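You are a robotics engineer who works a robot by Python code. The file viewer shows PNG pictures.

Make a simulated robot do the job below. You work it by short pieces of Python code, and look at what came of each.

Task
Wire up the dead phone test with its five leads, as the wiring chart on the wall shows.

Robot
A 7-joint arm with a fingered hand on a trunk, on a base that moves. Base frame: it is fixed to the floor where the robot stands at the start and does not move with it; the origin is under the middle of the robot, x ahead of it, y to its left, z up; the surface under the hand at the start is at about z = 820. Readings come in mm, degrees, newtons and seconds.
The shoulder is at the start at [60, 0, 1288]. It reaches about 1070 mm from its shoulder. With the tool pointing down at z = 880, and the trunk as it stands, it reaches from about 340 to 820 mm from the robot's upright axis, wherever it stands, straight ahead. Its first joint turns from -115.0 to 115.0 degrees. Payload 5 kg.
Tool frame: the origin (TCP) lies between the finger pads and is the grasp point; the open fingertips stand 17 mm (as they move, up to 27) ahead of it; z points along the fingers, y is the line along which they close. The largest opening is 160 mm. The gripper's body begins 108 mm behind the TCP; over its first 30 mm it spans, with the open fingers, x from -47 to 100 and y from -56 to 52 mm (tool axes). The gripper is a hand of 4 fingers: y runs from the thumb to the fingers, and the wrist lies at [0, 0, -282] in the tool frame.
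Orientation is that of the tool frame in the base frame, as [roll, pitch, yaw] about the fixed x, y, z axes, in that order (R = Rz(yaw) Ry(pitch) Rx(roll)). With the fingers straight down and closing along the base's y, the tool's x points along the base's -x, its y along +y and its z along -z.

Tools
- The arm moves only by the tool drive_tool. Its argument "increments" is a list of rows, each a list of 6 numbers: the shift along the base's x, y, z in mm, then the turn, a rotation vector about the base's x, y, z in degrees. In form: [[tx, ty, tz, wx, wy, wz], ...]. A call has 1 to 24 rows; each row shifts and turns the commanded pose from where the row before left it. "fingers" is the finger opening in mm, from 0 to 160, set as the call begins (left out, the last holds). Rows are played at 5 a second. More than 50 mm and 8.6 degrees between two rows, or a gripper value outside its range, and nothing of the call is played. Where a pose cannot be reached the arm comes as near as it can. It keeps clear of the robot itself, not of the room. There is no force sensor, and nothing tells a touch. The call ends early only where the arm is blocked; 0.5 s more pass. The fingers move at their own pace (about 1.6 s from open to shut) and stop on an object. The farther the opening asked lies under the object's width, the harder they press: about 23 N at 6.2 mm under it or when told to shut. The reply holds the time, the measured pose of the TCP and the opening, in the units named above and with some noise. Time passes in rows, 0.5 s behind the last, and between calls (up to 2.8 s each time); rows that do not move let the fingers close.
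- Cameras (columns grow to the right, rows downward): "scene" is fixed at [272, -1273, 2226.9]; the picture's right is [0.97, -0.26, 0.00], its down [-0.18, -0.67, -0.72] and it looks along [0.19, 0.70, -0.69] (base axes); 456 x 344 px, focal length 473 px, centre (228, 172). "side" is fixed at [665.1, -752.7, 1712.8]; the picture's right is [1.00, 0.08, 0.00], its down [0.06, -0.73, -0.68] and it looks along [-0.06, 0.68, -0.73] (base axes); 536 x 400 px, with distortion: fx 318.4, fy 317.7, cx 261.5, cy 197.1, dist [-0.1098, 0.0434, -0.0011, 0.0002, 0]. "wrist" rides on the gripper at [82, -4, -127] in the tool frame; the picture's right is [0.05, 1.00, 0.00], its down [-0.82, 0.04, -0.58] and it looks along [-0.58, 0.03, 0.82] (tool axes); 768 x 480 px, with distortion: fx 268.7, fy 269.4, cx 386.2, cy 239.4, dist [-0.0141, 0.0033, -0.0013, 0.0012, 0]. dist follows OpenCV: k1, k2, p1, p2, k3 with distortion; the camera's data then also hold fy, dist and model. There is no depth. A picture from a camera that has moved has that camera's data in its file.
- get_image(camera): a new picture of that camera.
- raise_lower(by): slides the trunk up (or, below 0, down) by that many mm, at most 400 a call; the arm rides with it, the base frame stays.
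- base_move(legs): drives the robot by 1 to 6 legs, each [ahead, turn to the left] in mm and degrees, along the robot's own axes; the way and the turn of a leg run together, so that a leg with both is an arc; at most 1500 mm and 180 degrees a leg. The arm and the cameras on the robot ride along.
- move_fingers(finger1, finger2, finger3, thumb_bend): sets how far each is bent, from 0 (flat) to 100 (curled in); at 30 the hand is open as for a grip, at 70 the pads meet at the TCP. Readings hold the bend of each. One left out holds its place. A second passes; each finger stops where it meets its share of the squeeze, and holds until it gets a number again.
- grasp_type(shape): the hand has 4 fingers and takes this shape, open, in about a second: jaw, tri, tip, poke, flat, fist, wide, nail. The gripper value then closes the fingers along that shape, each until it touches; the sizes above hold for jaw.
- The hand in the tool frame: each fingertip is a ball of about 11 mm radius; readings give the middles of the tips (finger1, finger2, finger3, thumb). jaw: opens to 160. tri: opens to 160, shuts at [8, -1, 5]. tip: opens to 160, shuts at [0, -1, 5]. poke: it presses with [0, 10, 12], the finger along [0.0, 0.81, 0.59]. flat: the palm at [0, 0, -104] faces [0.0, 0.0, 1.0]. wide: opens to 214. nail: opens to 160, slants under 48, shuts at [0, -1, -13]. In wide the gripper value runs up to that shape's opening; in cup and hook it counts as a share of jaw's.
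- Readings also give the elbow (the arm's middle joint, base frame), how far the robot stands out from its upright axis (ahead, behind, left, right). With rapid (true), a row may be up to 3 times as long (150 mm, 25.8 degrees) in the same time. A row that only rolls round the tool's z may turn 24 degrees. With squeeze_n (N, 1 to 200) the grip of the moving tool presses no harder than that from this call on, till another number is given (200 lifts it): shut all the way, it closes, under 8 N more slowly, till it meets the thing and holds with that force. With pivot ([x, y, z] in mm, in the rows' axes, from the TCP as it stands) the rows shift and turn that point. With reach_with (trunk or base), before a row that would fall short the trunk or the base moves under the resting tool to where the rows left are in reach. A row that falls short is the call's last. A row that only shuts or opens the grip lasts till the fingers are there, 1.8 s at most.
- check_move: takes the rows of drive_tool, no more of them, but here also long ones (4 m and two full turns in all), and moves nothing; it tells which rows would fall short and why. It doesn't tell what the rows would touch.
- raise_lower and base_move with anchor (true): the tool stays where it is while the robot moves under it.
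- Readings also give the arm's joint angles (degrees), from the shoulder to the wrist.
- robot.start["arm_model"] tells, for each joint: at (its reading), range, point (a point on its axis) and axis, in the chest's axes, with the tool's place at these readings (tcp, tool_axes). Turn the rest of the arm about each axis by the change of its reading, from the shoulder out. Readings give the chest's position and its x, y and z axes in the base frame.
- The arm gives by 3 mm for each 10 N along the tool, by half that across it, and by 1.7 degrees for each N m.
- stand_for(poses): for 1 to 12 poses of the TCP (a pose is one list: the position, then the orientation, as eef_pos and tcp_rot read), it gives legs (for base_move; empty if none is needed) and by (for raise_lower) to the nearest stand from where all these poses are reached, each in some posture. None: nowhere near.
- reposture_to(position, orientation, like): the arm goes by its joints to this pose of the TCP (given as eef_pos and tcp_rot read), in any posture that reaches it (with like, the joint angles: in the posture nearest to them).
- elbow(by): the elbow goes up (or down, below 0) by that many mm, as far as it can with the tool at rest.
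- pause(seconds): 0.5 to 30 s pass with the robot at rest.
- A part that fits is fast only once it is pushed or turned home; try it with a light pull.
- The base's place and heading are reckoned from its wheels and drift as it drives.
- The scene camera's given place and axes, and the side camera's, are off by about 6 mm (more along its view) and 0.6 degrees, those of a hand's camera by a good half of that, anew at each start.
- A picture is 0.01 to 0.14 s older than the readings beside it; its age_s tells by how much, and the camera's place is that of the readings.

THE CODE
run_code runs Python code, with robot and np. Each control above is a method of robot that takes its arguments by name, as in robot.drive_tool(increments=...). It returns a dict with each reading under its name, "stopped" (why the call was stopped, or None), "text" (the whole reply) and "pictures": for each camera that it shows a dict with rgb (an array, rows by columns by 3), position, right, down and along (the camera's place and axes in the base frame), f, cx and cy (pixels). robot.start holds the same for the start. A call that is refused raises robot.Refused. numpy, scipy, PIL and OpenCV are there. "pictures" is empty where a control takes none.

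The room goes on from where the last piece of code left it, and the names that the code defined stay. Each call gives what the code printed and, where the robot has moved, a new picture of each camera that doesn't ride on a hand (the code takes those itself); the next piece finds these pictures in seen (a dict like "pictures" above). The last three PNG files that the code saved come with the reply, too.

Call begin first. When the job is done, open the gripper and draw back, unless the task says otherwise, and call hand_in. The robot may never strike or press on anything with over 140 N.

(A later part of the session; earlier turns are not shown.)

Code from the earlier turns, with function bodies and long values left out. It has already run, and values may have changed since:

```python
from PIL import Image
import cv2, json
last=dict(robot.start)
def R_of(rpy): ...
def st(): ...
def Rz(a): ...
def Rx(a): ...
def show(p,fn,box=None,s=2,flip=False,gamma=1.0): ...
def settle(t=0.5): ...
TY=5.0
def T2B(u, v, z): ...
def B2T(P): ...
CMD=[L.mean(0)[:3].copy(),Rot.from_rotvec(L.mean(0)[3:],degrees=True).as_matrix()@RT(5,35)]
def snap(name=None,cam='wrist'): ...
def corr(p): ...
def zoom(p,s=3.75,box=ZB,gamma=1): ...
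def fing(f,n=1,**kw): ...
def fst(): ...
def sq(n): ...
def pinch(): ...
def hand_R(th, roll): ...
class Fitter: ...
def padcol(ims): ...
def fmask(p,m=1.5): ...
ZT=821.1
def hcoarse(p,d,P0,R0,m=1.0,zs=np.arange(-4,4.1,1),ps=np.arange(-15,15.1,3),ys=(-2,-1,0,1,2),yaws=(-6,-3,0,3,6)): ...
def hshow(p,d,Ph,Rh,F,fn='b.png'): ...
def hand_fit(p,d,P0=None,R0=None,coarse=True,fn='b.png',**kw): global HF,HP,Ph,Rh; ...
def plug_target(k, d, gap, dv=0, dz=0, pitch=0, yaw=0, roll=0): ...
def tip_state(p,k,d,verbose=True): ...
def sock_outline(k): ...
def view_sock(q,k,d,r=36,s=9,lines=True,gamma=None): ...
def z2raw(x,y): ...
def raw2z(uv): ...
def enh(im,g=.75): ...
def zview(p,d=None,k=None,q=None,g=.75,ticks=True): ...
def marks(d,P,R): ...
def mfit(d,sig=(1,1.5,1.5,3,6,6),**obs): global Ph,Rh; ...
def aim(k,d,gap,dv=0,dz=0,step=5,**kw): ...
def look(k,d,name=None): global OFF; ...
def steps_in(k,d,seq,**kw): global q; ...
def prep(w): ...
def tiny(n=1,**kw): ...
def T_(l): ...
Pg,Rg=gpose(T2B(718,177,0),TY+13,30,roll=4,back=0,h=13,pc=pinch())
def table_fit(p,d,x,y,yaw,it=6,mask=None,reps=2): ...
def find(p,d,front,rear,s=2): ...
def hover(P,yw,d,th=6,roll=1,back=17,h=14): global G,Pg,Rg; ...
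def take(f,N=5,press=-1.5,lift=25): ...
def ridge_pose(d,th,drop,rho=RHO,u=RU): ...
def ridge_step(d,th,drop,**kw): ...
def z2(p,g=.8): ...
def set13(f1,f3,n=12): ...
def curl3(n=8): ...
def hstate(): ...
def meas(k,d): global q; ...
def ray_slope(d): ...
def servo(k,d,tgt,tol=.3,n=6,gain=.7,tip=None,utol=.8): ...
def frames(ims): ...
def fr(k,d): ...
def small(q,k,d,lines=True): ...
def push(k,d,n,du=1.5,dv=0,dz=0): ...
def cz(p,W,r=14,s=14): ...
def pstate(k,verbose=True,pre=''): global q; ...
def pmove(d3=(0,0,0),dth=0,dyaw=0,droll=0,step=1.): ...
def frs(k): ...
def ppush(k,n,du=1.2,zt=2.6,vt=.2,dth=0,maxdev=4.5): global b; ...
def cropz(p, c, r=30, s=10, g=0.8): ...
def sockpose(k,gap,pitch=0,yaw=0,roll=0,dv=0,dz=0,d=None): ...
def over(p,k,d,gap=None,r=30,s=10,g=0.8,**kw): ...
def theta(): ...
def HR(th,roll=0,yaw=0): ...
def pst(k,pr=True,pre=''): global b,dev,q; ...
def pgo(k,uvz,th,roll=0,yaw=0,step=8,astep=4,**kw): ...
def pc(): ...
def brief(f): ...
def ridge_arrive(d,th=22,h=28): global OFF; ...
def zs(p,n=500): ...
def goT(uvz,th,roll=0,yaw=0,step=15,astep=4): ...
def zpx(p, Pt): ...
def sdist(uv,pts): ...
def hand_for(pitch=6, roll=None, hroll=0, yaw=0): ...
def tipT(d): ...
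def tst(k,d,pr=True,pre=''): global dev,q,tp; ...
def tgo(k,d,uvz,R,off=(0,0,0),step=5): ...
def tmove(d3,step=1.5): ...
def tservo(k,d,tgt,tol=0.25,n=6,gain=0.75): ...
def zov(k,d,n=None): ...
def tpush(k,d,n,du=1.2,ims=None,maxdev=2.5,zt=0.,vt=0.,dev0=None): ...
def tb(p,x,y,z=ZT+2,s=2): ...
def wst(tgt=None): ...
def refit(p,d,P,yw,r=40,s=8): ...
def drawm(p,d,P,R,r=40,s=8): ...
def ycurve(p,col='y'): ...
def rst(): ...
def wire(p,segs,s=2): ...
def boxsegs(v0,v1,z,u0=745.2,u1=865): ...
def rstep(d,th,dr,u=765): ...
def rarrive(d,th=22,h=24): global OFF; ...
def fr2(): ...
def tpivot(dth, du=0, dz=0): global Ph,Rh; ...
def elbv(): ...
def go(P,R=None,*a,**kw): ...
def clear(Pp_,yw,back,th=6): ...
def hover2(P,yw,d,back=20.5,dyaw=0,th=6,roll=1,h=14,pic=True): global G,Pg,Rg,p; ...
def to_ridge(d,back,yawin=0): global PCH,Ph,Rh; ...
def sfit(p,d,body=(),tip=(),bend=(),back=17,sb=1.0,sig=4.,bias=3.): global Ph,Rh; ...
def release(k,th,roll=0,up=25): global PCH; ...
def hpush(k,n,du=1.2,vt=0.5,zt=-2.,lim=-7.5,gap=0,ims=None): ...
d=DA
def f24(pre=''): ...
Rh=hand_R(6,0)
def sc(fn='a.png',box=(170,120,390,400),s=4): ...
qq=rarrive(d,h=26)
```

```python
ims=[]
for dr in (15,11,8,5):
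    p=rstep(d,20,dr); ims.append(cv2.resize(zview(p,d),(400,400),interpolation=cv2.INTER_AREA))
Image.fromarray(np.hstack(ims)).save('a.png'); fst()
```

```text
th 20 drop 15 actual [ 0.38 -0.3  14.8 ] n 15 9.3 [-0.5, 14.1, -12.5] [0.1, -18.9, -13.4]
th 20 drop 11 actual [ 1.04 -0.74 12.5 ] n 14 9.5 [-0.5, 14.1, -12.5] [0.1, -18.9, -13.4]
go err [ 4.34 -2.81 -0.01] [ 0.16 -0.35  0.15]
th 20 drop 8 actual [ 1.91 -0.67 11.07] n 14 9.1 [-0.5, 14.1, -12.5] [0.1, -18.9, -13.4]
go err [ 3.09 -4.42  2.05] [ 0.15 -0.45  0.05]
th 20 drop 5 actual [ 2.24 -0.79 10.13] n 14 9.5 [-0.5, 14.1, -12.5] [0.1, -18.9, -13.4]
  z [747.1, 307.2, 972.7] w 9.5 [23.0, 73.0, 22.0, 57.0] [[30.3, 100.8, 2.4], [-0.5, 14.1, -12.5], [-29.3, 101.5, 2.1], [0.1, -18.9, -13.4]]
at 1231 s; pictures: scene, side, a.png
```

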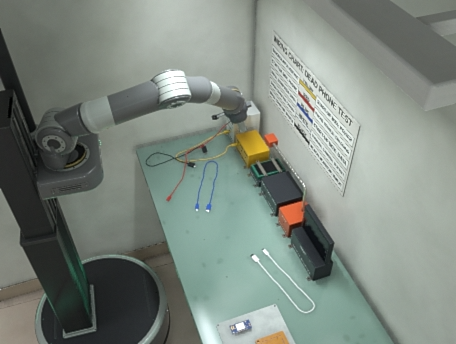

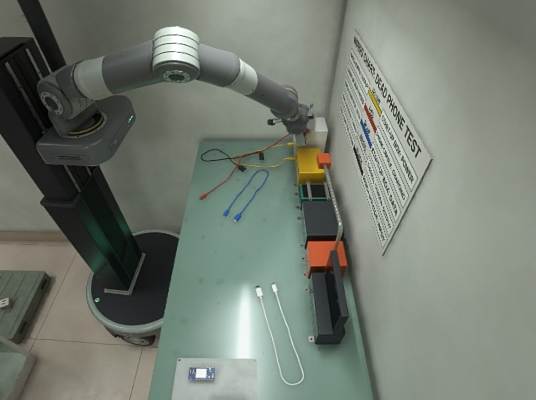

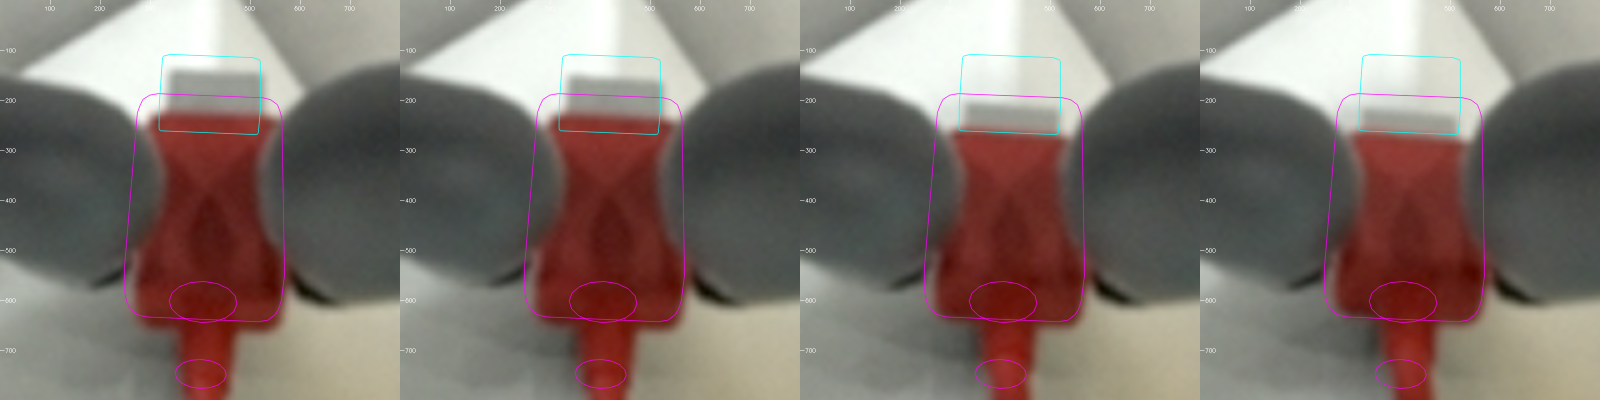

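```python
ims=[]
fing(13,n=3); settle(); fst()
for dr in (4.5,3):
    p=rstep(d,20,dr); ims.append(cv2.resize(zview(p,d),(500,500),interpolation=cv2.INTER_AREA))
Image.fromarray(np.hstack(ims)).save('a.png'); fst()
```

```text
z [746.6, 311.8, 968.5] w 12.0 [23.0, 72.0, 21.0, 56.0] [[30.3, 100.8, 2.4], [-0.2, 16.1, -11.1], [-29.3, 101.5, 2.1], [0.1, -20.2, -14.4]]
th 20 drop 4.5 actual [0.38 0.05 4.71] n 12 12.8 [-0.2, 16.1, -11.1] [0.2, -20.8, -15.3]
th 20 drop 3 actual [0.38 0.38 1.67] n 13 12.5 [-0.2, 16.1, -11.1] [0.2, -20.5, -14.1]
  z [745.9, 312.8, 966.1] w 12.5 [23.0, 72.0, 21.0, 56.0] [[30.3, 100.8, 2.4], [-0.2, 16.1, -11.1], [-29.3, 101.5, 2.1], [0.2, -20.5, -14.1]]
at 1235 s; pictures: scene, side, a.png
```

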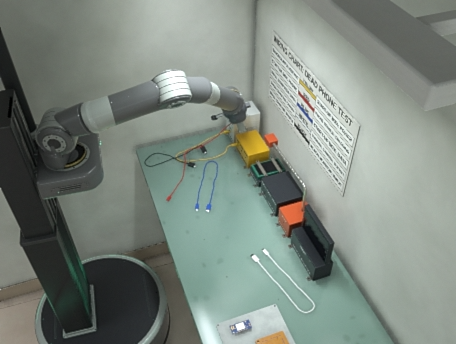

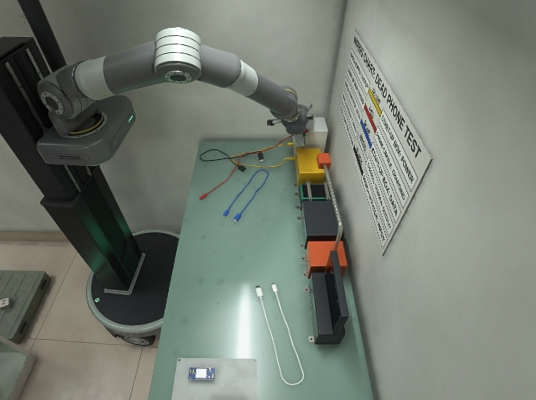

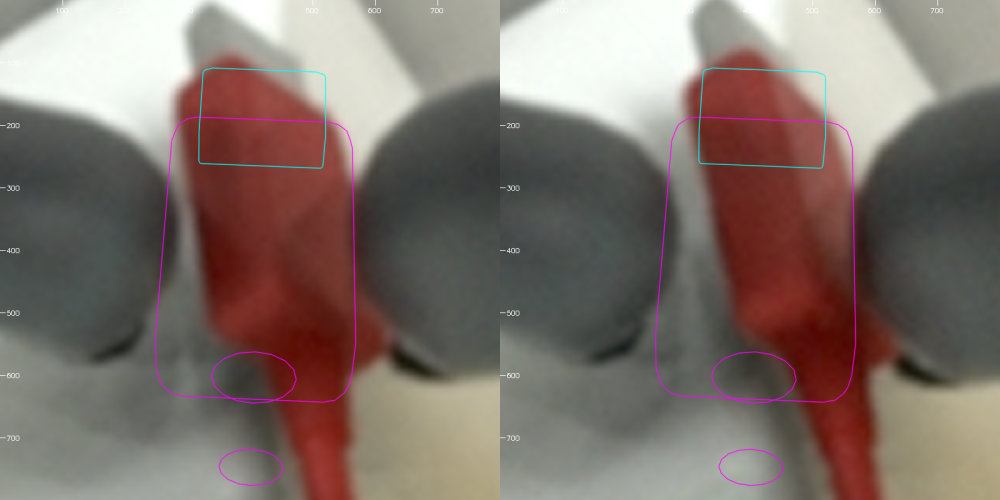

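```python
fing(0,n=4,squeeze_n=5); settle(); fst(); p=snap(); a=zview(p)
Image.fromarray(cv2.resize(a,(600,600),interpolation=cv2.INTER_AREA)).save('a.png'); rst()
```

```text
z [745.6, 312.9, 968.4] w 8.6 [22.0, 73.0, 23.0, 57.0] [[30.1, 101.6, 0.6], [0.7, 13.3, -11.5], [-29.7, 99.6, 2.0], [0.2, -19.7, -14.0]]
at [765.8 238.5 977.6] dev [ 1.41 -0.13 -0.5 ]
at 1237 s; pictures: scene, side, a.png
```

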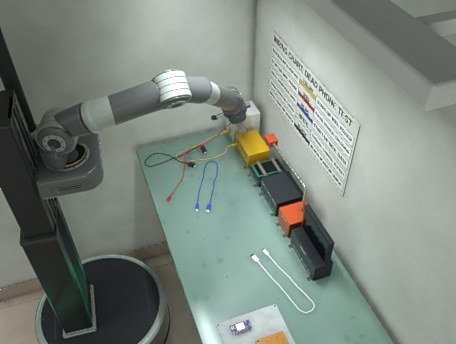

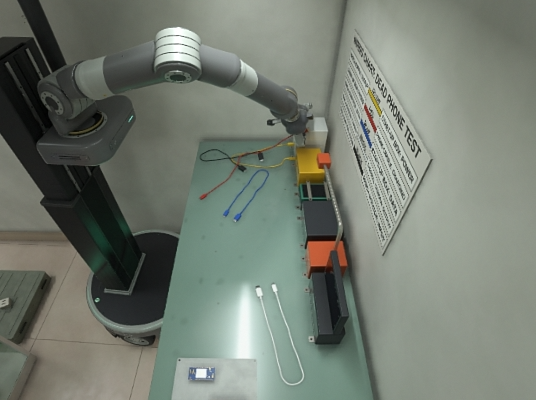

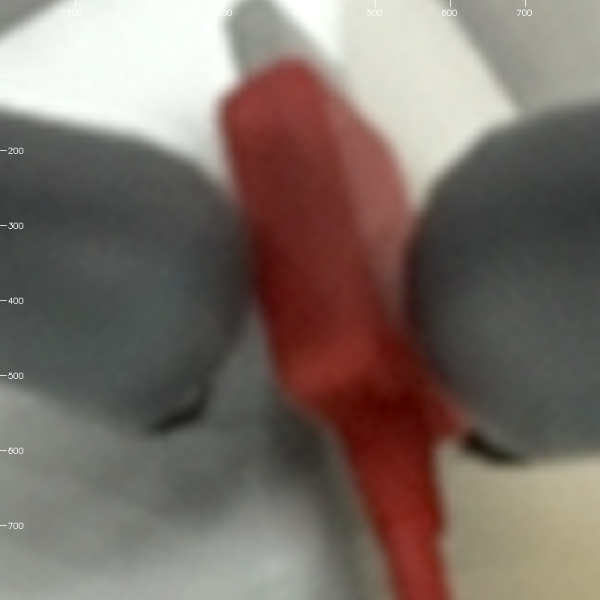

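```python
ims=[]
up=Rz(TY)@Rx(35)@np.array([0,0,1.])
go(CMD[0]+up*4,CMD[1],step=2); settle(); fst(); ims.append(cv2.resize(zview(snap()),(400,400)))
fing(0,n=4,squeeze_n=9); settle(); fst(); ims.append(cv2.resize(zview(snap()),(400,400)))
go(CMD[0]+up*6,CMD[1],step=3); settle(); fst(); ims.append(cv2.resize(zview(snap()),(400,400)))
Image.fromarray(np.hstack(ims)).save('a.png')
```

```text
z [745.1, 310.4, 970.0] w 6.8 [14.0, 74.0, 15.0, 58.0] [[30.3, 109.6, -4.0], [-0.7, 11.8, -11.4], [-30.4, 109.1, -3.5], [0.4, -19.8, -14.0]]
  z [745.1, 310.3, 970.0] w 6.4 [18.0, 74.0, 18.0, 58.0] [[29.5, 104.7, -0.9], [-0.7, 11.8, -11.4], [-29.8, 105.0, -1.3], [-0.5, -17.6, -13.8]]
  z [746.4, 308.6, 974.4] w 5.9 [18.0, 74.0, 18.0, 58.0] [[29.5, 104.7, -0.9], [-0.2, 11.4, -12.0], [-29.8, 105.0, -1.3], [-0.5, -17.6, -13.8]]
at 1242 s; pictures: scene, side, a.png
```

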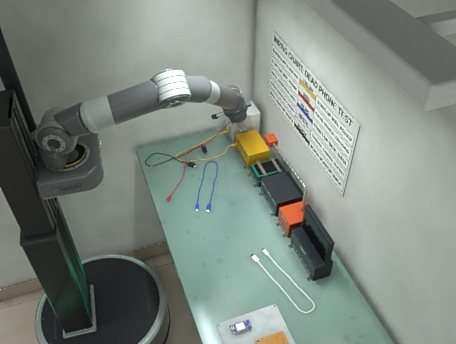

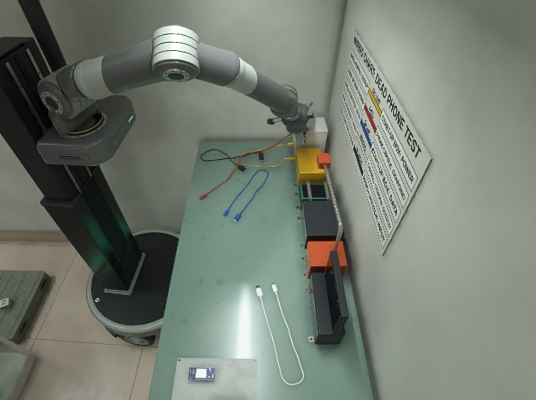

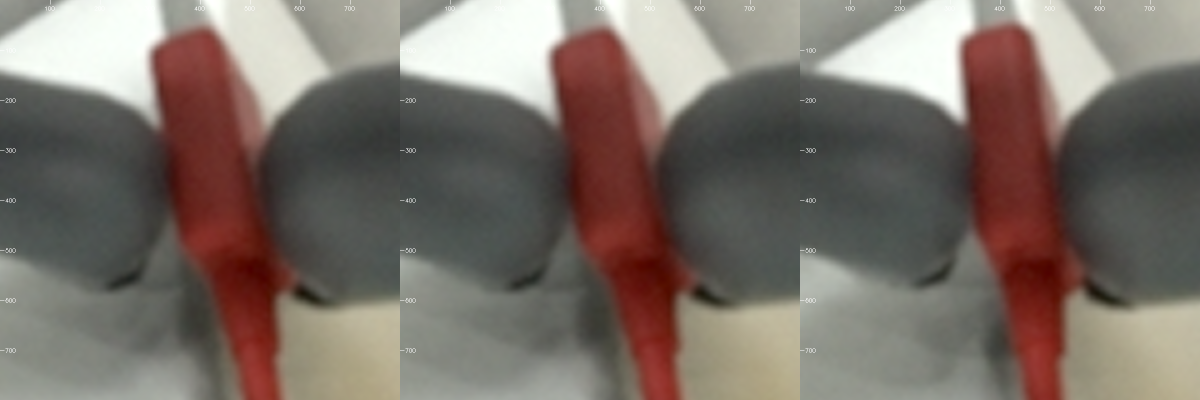

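```python
PCH=pinch()
goT((735,225,1005),20,roll=32,step=8)
goT((690,190,1000),18,roll=18); goT((672,135,940),14,roll=9); goT((668,118,875),10,roll=8); settle(); fst(); st()
p=corr(snap()); show(p,'w.png',None,1.5,True); sc(box=(170,110,340,260),s=5)
```

```text
go err [ 2.07  0.92 -3.45] [ 0.1  -0.29  0.52]
  z [659.1, 180.5, 859.0] w 5.0 [18.0, 74.0, 19.0, 59.0] [[30.8, 104.4, -0.1], [0.5, 12.8, -11.2], [-29.9, 104.9, -0.5], [1.0, -16.6, -14.2]]
t 1248.7 pos [659.1, 180.5, 859.0] rot [171.8, 10.3, -175.9] w 5.0 J [-1.7, 58.5, 16.0, 94.4, -25.9, 21.2, -72.2] elb [408.3, 23.1, 1453.6] chest [0.4, -1.4, 1282.8]
at 1249 s; pictures: scene, side, w.png, a.png
```

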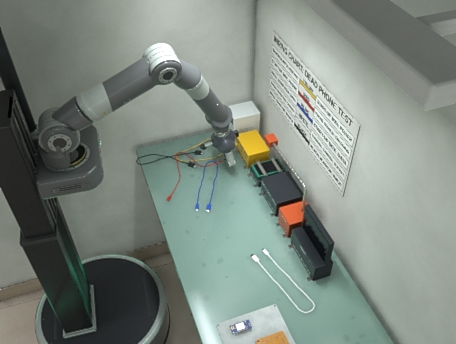

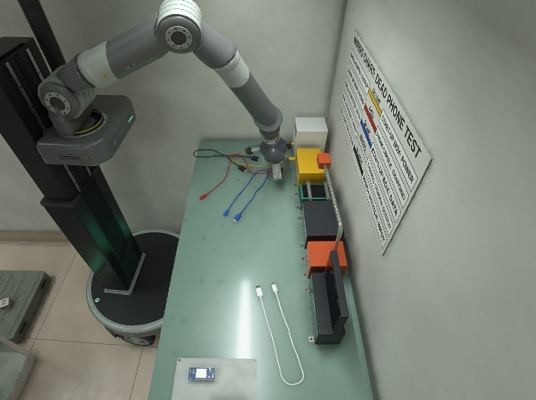

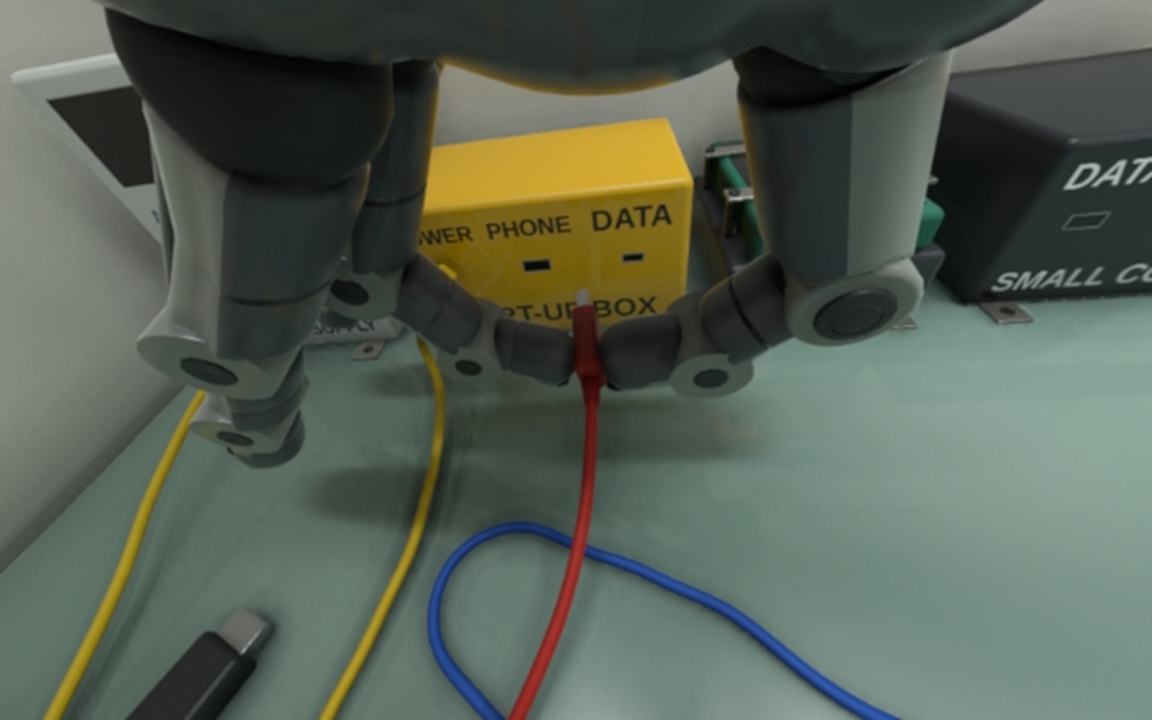

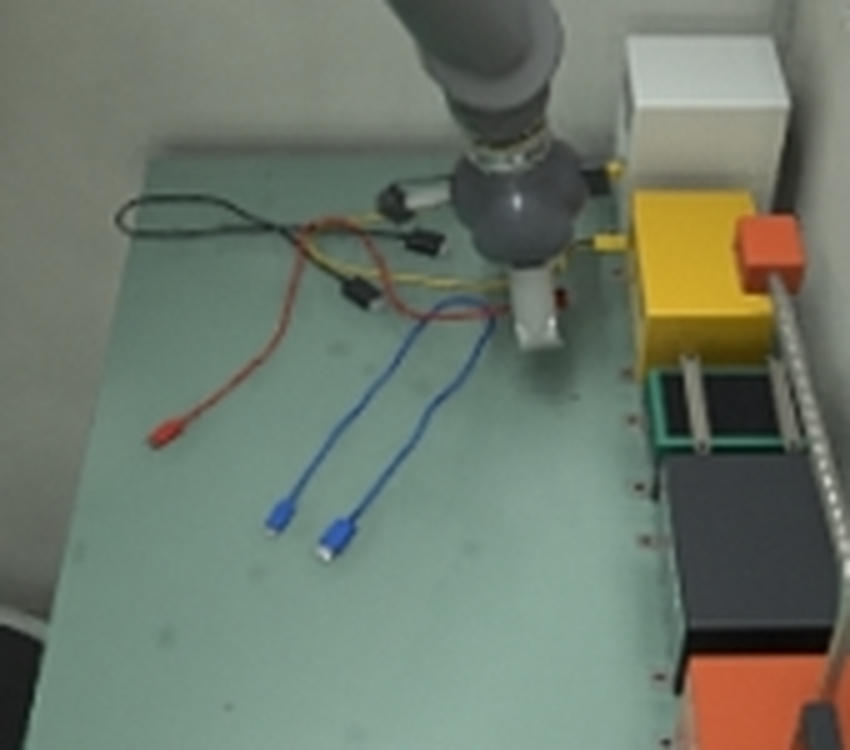

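```python
goT((678,118,848),6,roll=8,step=10); settle(); wst()
goT((680,118,839.5),6,roll=8,step=3); settle(); wst(); ims=[zoom(snap())]
fing(28,n=4,squeeze_n=9); settle(); fst(); ims.append(zoom(snap()))
Image.fromarray(np.hstack(ims)).save('a.png'); show(corr(snap()),'w.png',None,1.2,True)
```

```text
at [680.1 118.  846.1] dev [ 2.12  0.01 -1.87] 12
go err [ 2.81  2.24 -2.15] [ 0.16 -0.05  0.65]
at [682.3 118.8 838.4] dev [ 2.25  0.82 -1.06] 13
  z [670.8, 182.6, 824.7] w 27.6 [1.0, 68.0, 2.0, 53.0] [[30.6, 124.6, -14.8], [-0.1, 24.2, -11.9], [-29.7, 123.2, -12.0], [0.2, -27.0, -14.2]]
at 1255 s; pictures: scene, side, a.png, w.png
```

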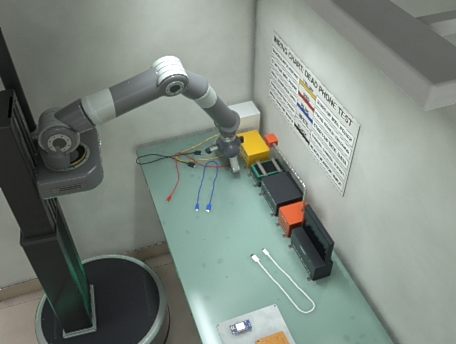

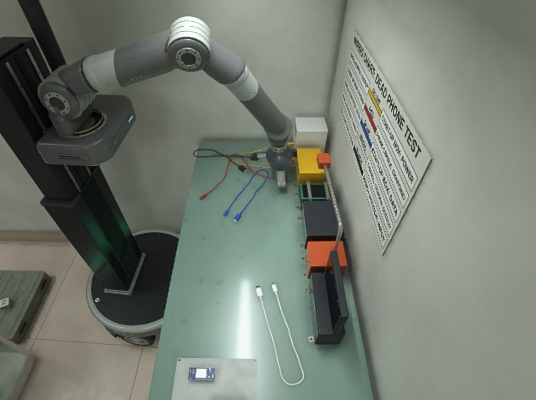

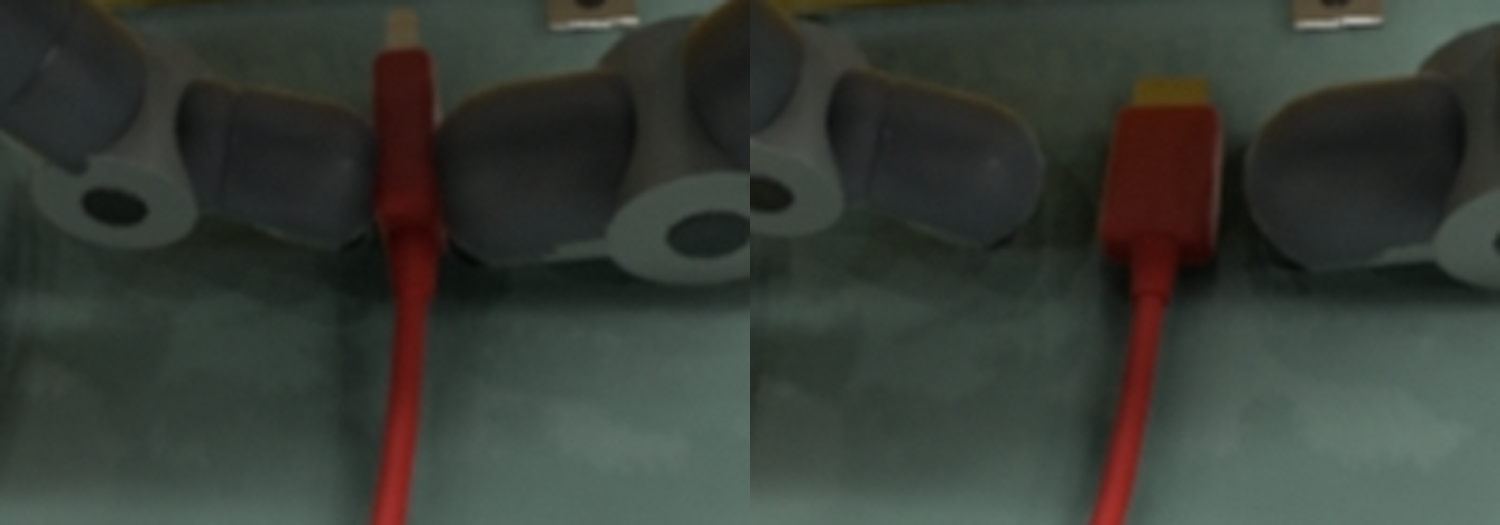

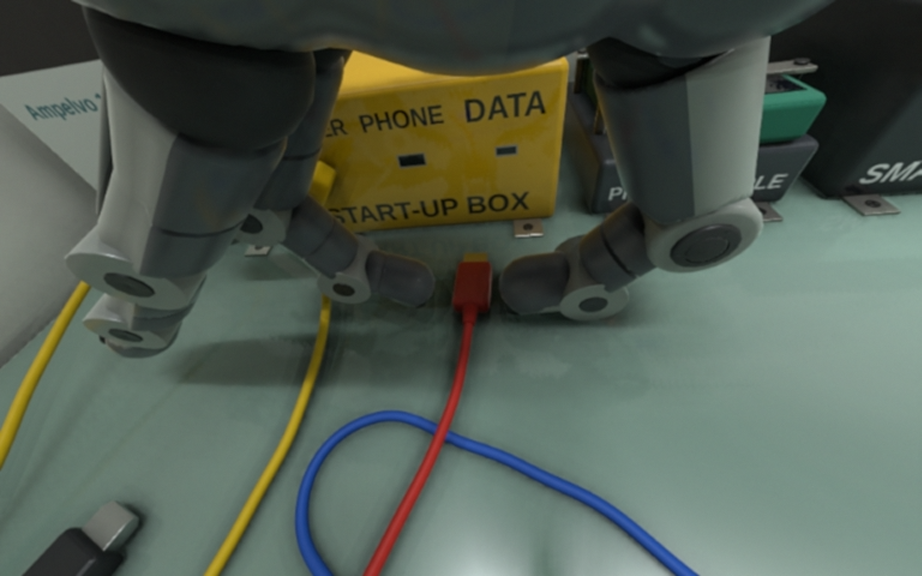

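```python
goT((682,117,862),6,roll=1,step=8); fing(25,n=2,squeeze_n=200); settle()
p=corr(snap()); c0=T2B(704,116,0); P,yw,e=table_fit(p,d,c0[0],c0[1],TY); print(B2T(P),yw,e)
Image.fromarray(drawm(p,d,P,Rz(yw),r=40,s=7)).save('b.png'); show(p,'w.png',None,2,True)
```

```text
[706.37 117.5  825.55] 1.459637088466407 2.949020111325742
at 1257 s; pictures: scene, side, b.png, w.png
```

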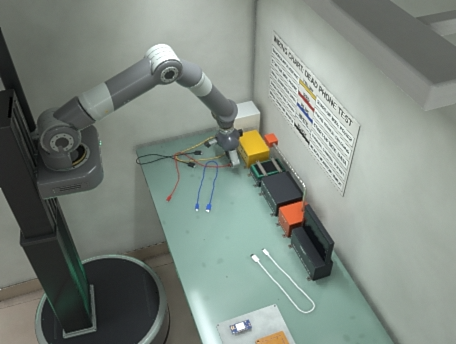

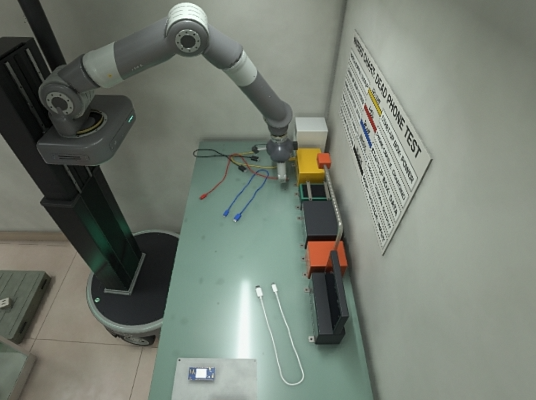

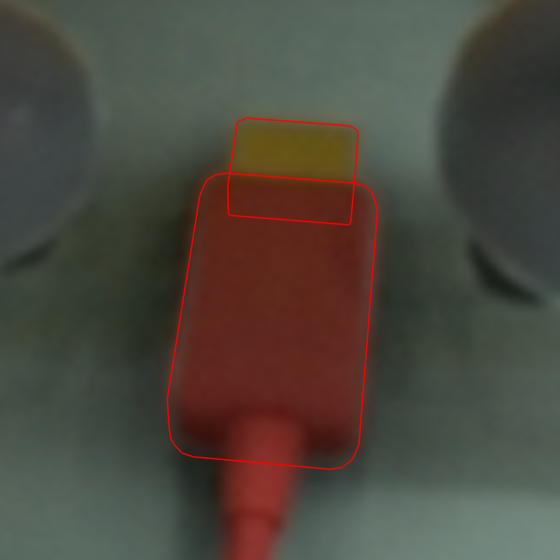

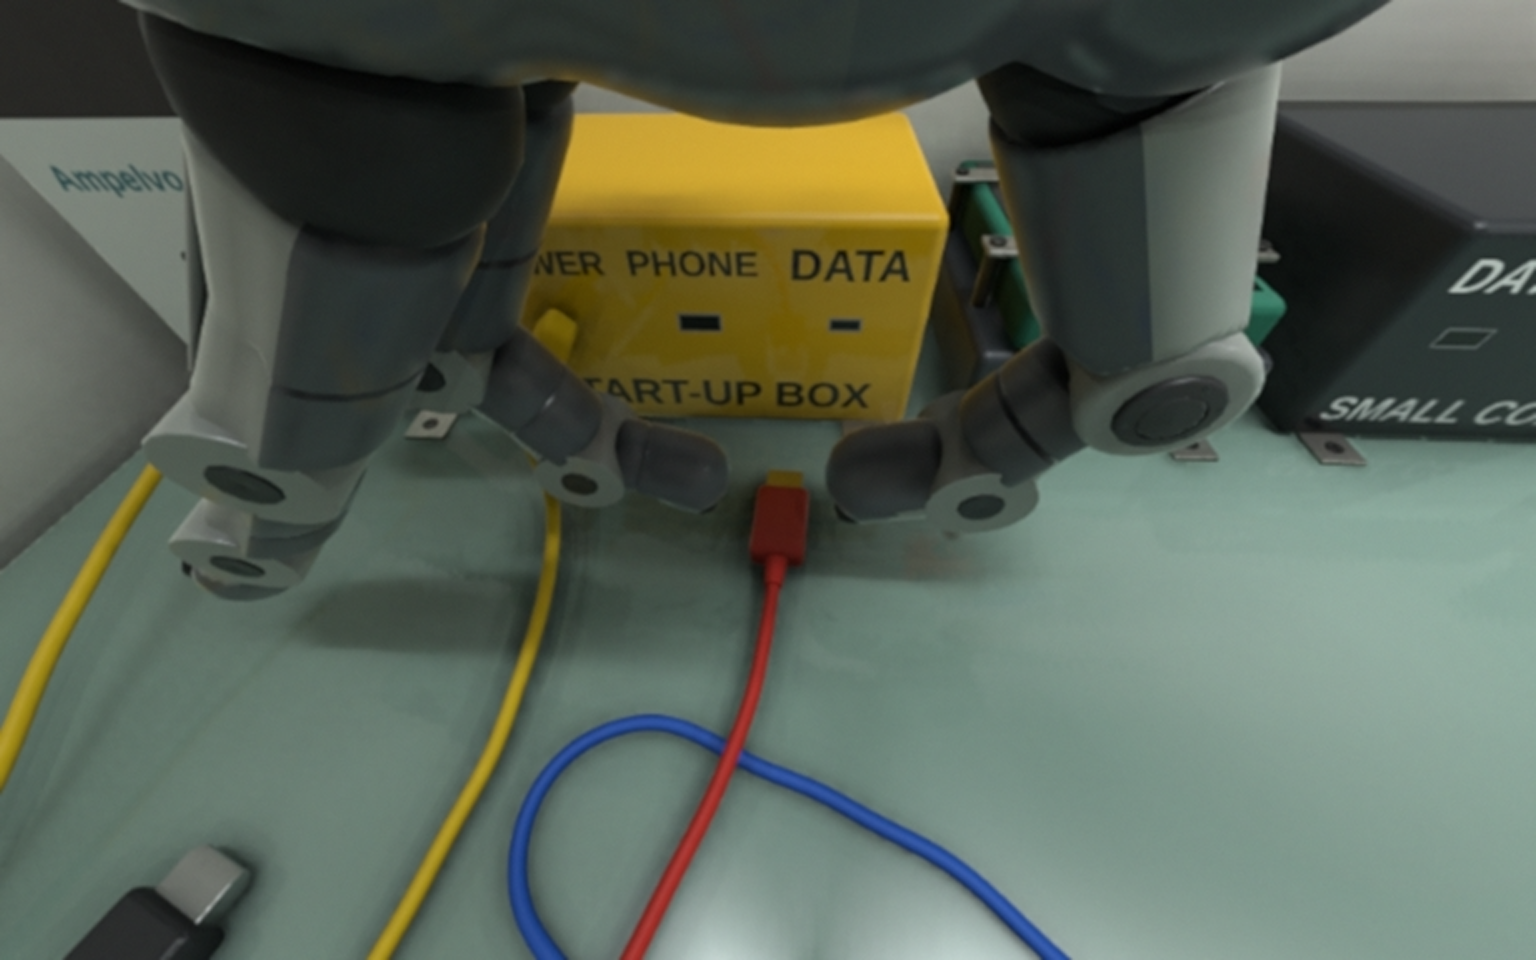

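```python
hover2(P,yw,d,back=22.5,dyaw=8,roll=0.5,pic=False)
p=take(5,N=5,press=0,lift=25); Image.fromarray(zview(p)).save('b.png')
```

```text
seen [707.6 118.6 825.6] -3.8 e 3.9 shift [1.2 1.2 0. ] off [ 1.5  2.  -1.3]
t 1259.0 pos [673.9, 180.1, 832.3] rot [179.2, 6.3, -170.2] w 24.5 J [-7.8, 64.2, 12.2, 83.9, -31.2, 32.5, -75.6] elb [423.8, 57.9, 1418.0] chest [0.4, -1.4, 1282.8]
go err [ 3.09  1.44 -2.28] [ 0.21 -0.07  0.2 ]
  z [673.7, 177.6, 818.5] w 25.4 [2.0, 69.0, 1.0, 54.0] [[30.2, 122.1, -12.5], [0.1, 22.5, -12.1], [-29.9, 124.8, -14.6], [0.1, -25.1, -13.9]]
  z [673.6, 180.8, 819.8] w 13.6 [8.0, 72.0, 15.0, 57.0] [[30.2, 116.8, -7.8], [0.2, 16.5, -11.8], [-29.3, 109.2, -2.6], [0.2, -19.3, -14.4]]
  z [673.3, 179.3, 825.9] w 13.1 [15.0, 72.0, 21.0, 58.0] [[30.1, 110.3, -3.1], [0.2, 16.5, -11.8], [-30.2, 102.0, 1.3], [0.2, -19.3, -14.4]]
  z [674.1, 178.0, 842.0] w 13.1 [20.0, 72.0, 19.0, 58.0] [[29.9, 104.6, -0.2], [0.2, 16.5, -11.8], [-30.0, 103.6, -1.6], [0.2, -19.3, -14.4]]
at 1266 s; pictures: scene, side, a.png, b.png
```

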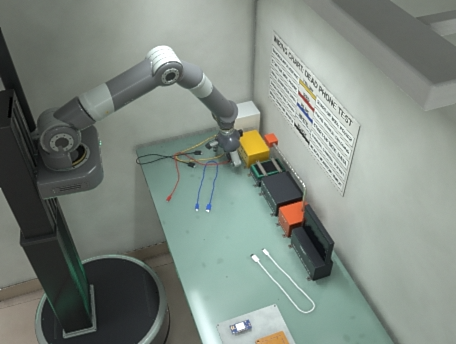

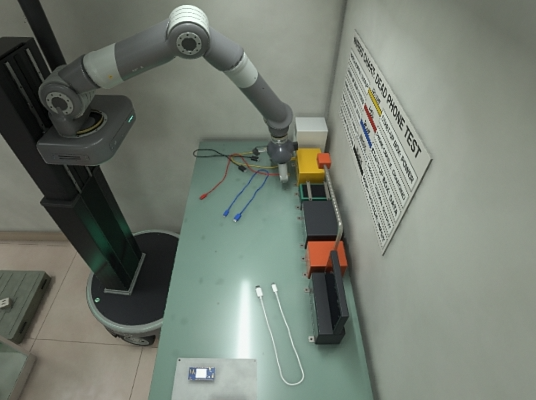

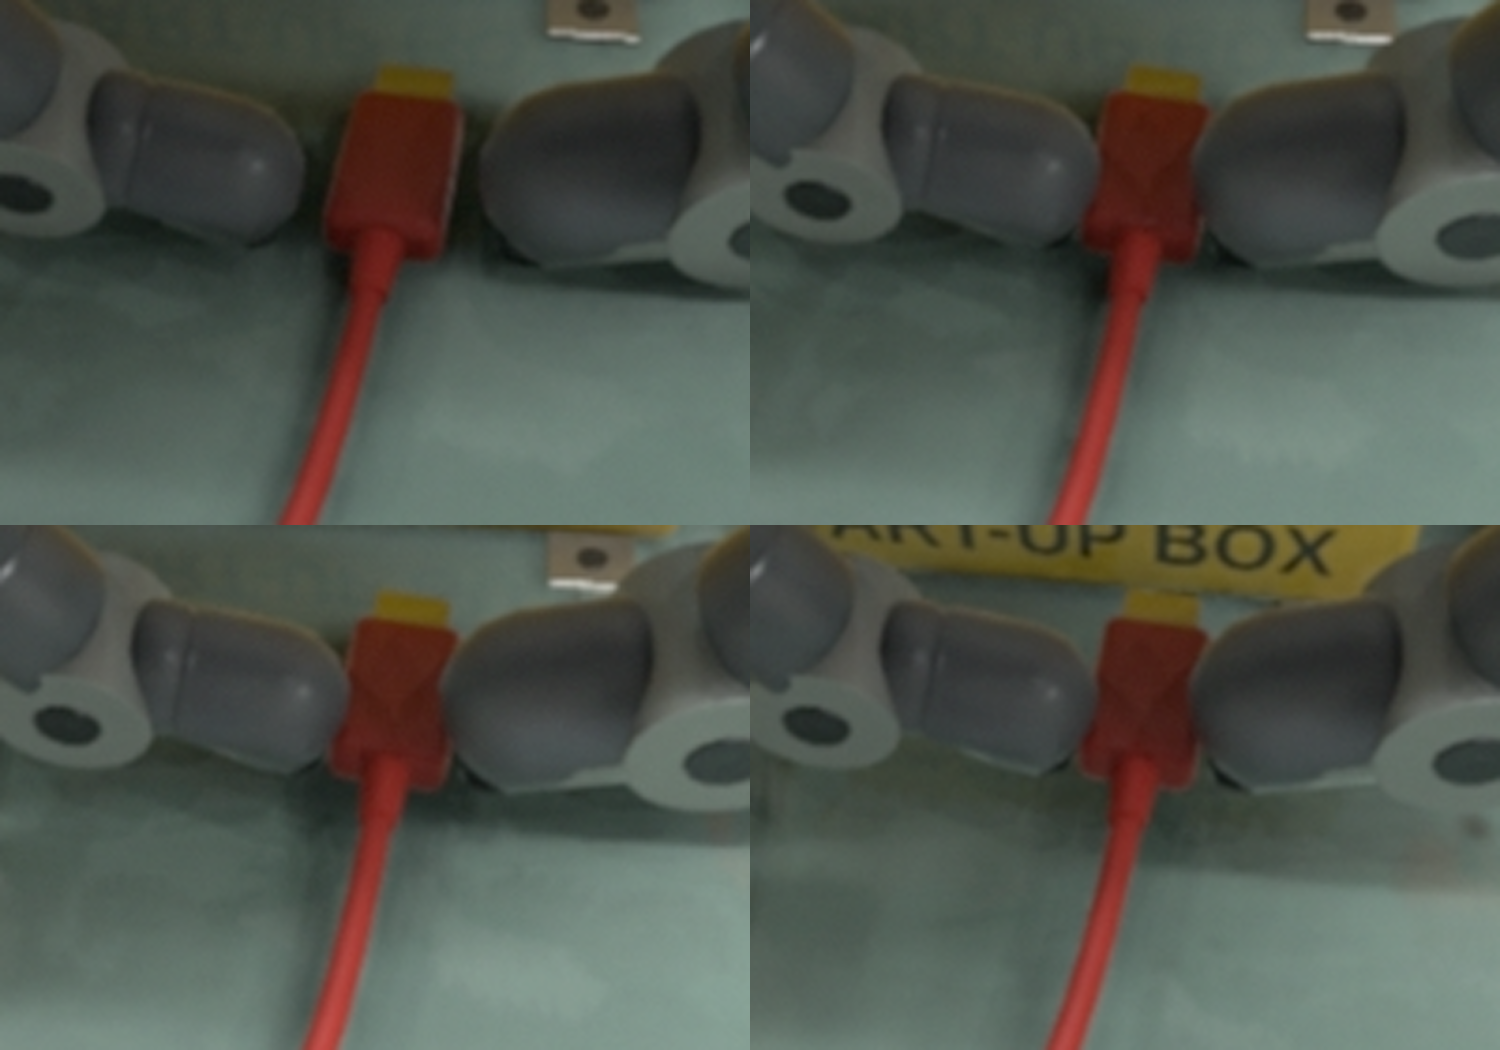

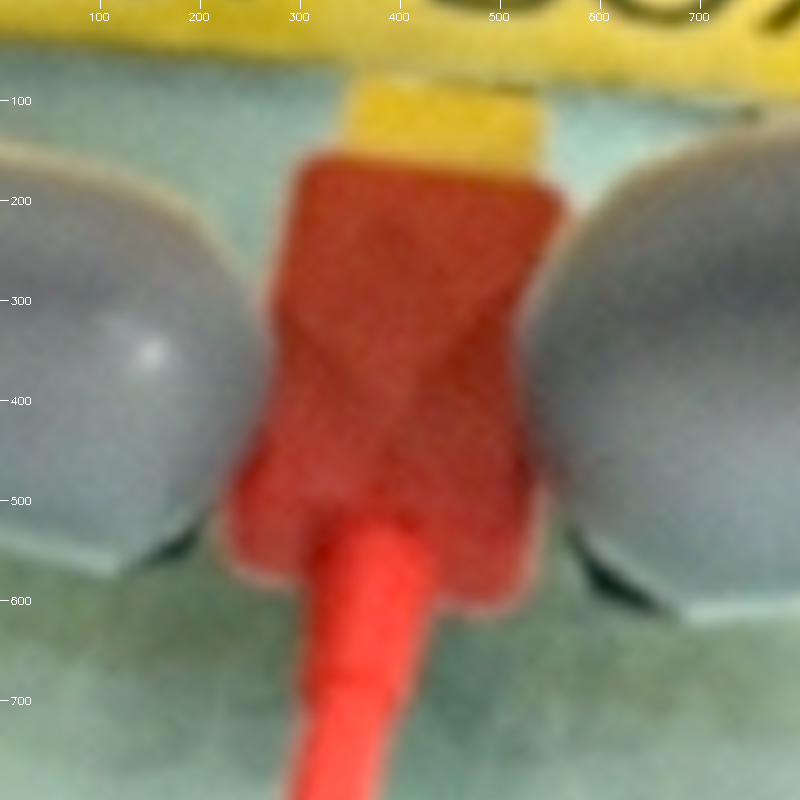

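```python
PCH=pinch()
Rh=hand_R(6,0.5)@Rz(-6); Ph=pinch()+Rh@np.array([22.5,0,-6.])
go(CMD[0]+T2B(-15,0,-8),CMD[1],step=6); settle(); p=snap(); fst()
Image.fromarray(np.hstack([zview(p),zview(p,d)])).save('b.png')
```

```text
z [658.7, 178.6, 835.1] w 6.3 [2.0, 74.0, 4.0, 86.0] [[29.9, 122.4, -13.4], [1.1, 12.1, -12.5], [-29.6, 122.5, -13.5], [0.2, -15.7, -13.7]]
at 1268 s; pictures: scene, side, b.png
```

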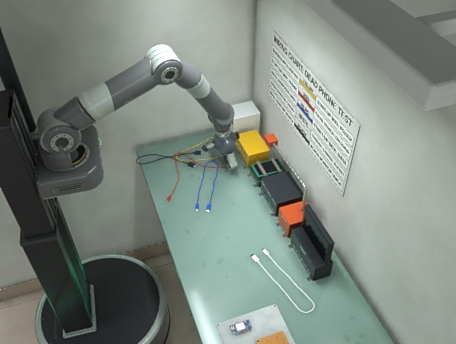

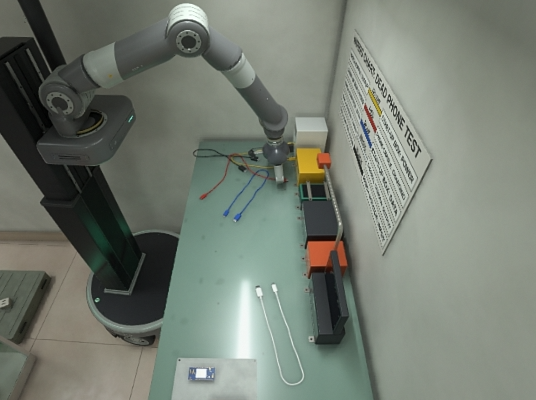

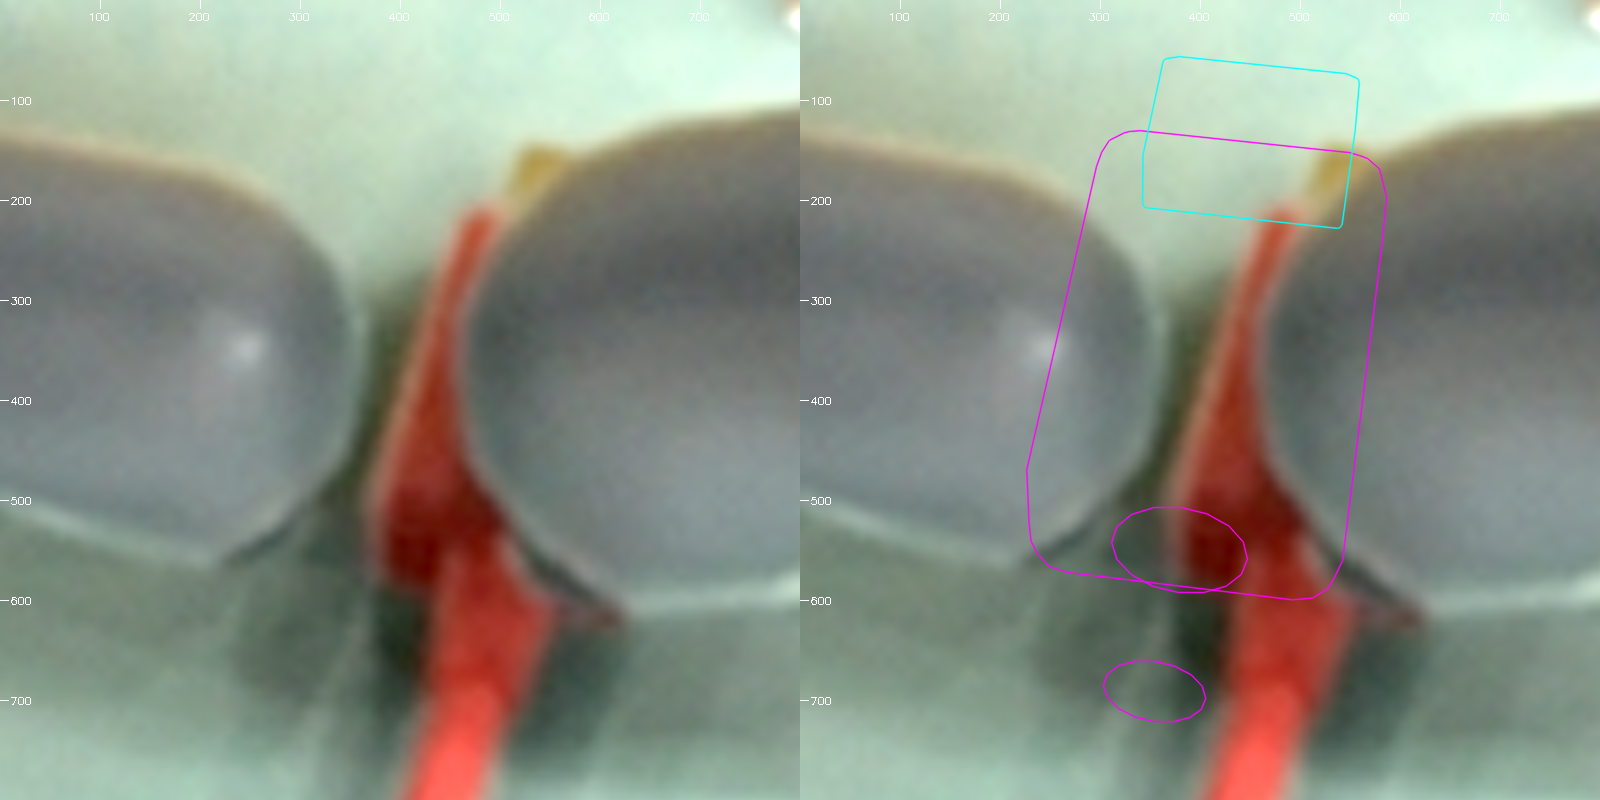

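```python
go(CMD[0]+[0,0,15],CMD[1],step=8)
sq(200); fing(25,n=2); PCH=pinch(); goT((678,108,866),6,roll=0.5,yaw=-4,step=8); settle(); fst()
p=corr(snap()); show(p,'w.png',None,2,True)
```

```text
go err [ 2.53  0.78 -3.06] [ 0.2  -0.1   0.47]
  z [669.6, 167.1, 850.2] w 24.2 [3.0, 69.0, 1.0, 54.0] [[30.3, 122.2, -11.7], [-0.4, 23.2, -12.4], [-30.4, 124.6, -16.0], [0.2, -25.8, -13.9]]
at 1272 s; pictures: scene, side, w.png
```

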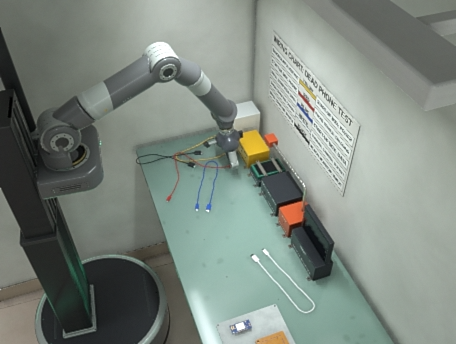

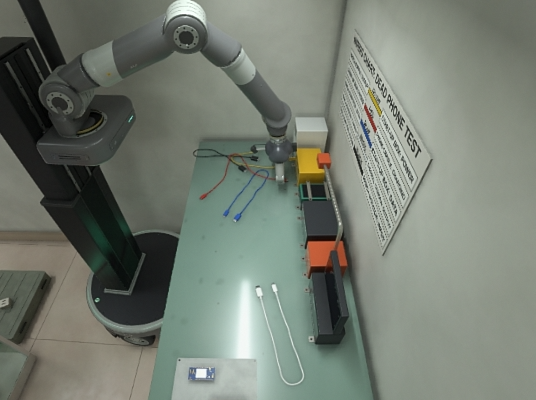

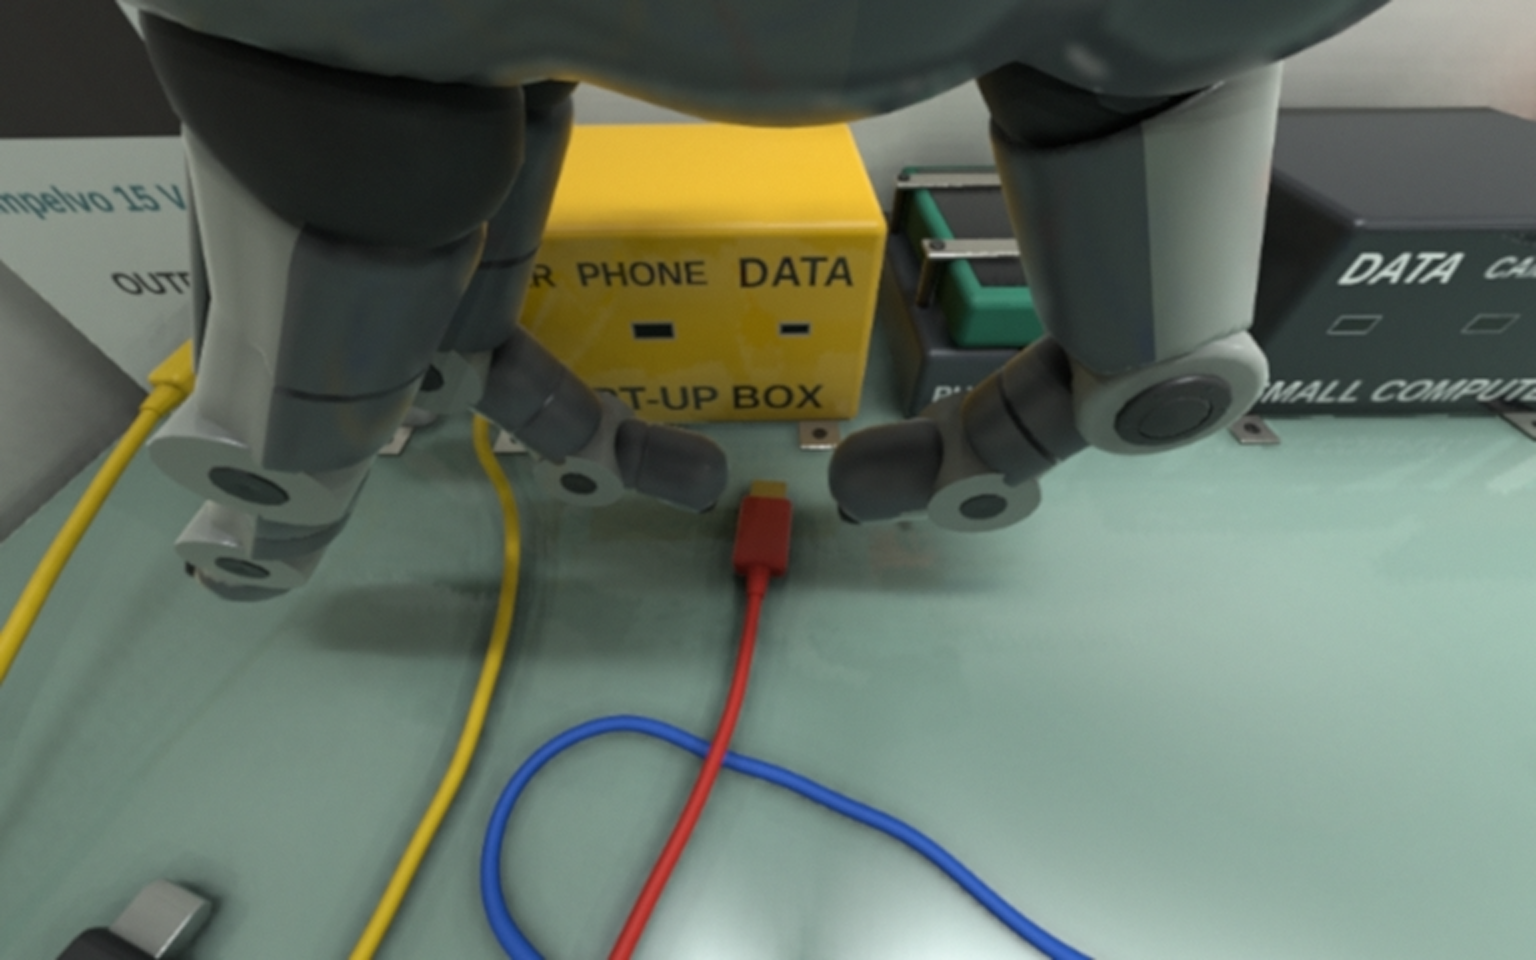

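```python
def pz():
    P_=np.array(last['eef_pos']); R_=R_of(last['tcp_rot']); return (P_+R_@pinch())[2]-ZT
def take2(f=2,N=5,h=14.5,lift=22):
    go(Pg+[0,0,8],Rg,step=5); settle()
    dz=np.mean([ (settle(),pz())[1] for i in range(2)])-19   # reading minus command
    print('dz',round(dz,1))
    Pb=Pg+[0,0,h-11-np.clip(dz,-2.5,2.5)]
    go(Pb,Rg,step=2); settle(); a=snap(); print('h %.1f'%pz())
    fing(f,n=2,squeeze_n=N); settle(); fst(); b=snap()
    for i in range(1,6):
        go(Pb+[0,0,i*1.0],Rg,step=.5,extra=1); print('h %.1f w'%pz(),last['width'],end='; ')
    c_=snap()
    go(Pb+[0,0,lift-10],Rg,step=3); robot.pause(seconds=3); settle(); fst(); d_=snap()
    Image.fromarray(np.hstack([cv2.resize(zview(q_,ticks=False),(400,400),interpolation=cv2.INTER_AREA) for q_ in (a,b,c_,d_)])).save('a.png'); return d_
P,yw=find(p,d,(767,498),(760,567))
hover2(P,yw,d,back=16,dyaw=0,roll=0.5,pic=False)
p=take2()
```

```text
plug [689.65 170.54 825.55] yaw -1.9 e 3.6
seen [701.9 109.  825.6] -6.9 e 3.2 shift [ 0.1 -0.7  0. ] off [ 1.3  0.2 -3.2]
t 1274.1 pos [676.8, 173.6, 830.7] rot [179.2, 6.1, 178.2] w 24.2 J [-9.6, 64.0, 9.3, 83.7, -28.1, 32.2, -66.0] elb [418.0, 67.8, 1417.8] chest [0.6, 0.1, 1282.2]
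dz -0.7
h 14.2
  z [676.3, 173.9, 825.4] w 8.8 [13.0, 73.0, 9.0, 58.0] [[30.2, 112.2, -4.7], [-0.2, 13.8, -12.1], [-30.0, 116.0, -8.1], [0.4, -18.5, -13.8]]
go err [1.28 4.08 0.36] [ 1.18 -0.34  0.48]
h 15.9 w 7.8; h 17.2 w 7.8; go err [ 1.28  4.68 -1.14] [ 0.89 -0.23  0.64]
h 16.8 w 8.3; go err [ 1.38  4.18 -1.64] [ 0.89 -0.13  0.64]
h 17.3 w 8.3; go err [ 0.78  5.28 -2.24] [ 0.79 -0.12  0.63]
h 17.7 w 8.3;   z [675.4, 173.2, 834.3] w 8.3 [23.0, 73.0, 16.0, 58.0] [[29.9, 100.4, 1.9], [-0.2, 13.5, -12.1], [-29.9, 108.7, -3.4], [0.4, -18.5, -13.8]]
at 1289 s; pictures: scene, side, a.png
```

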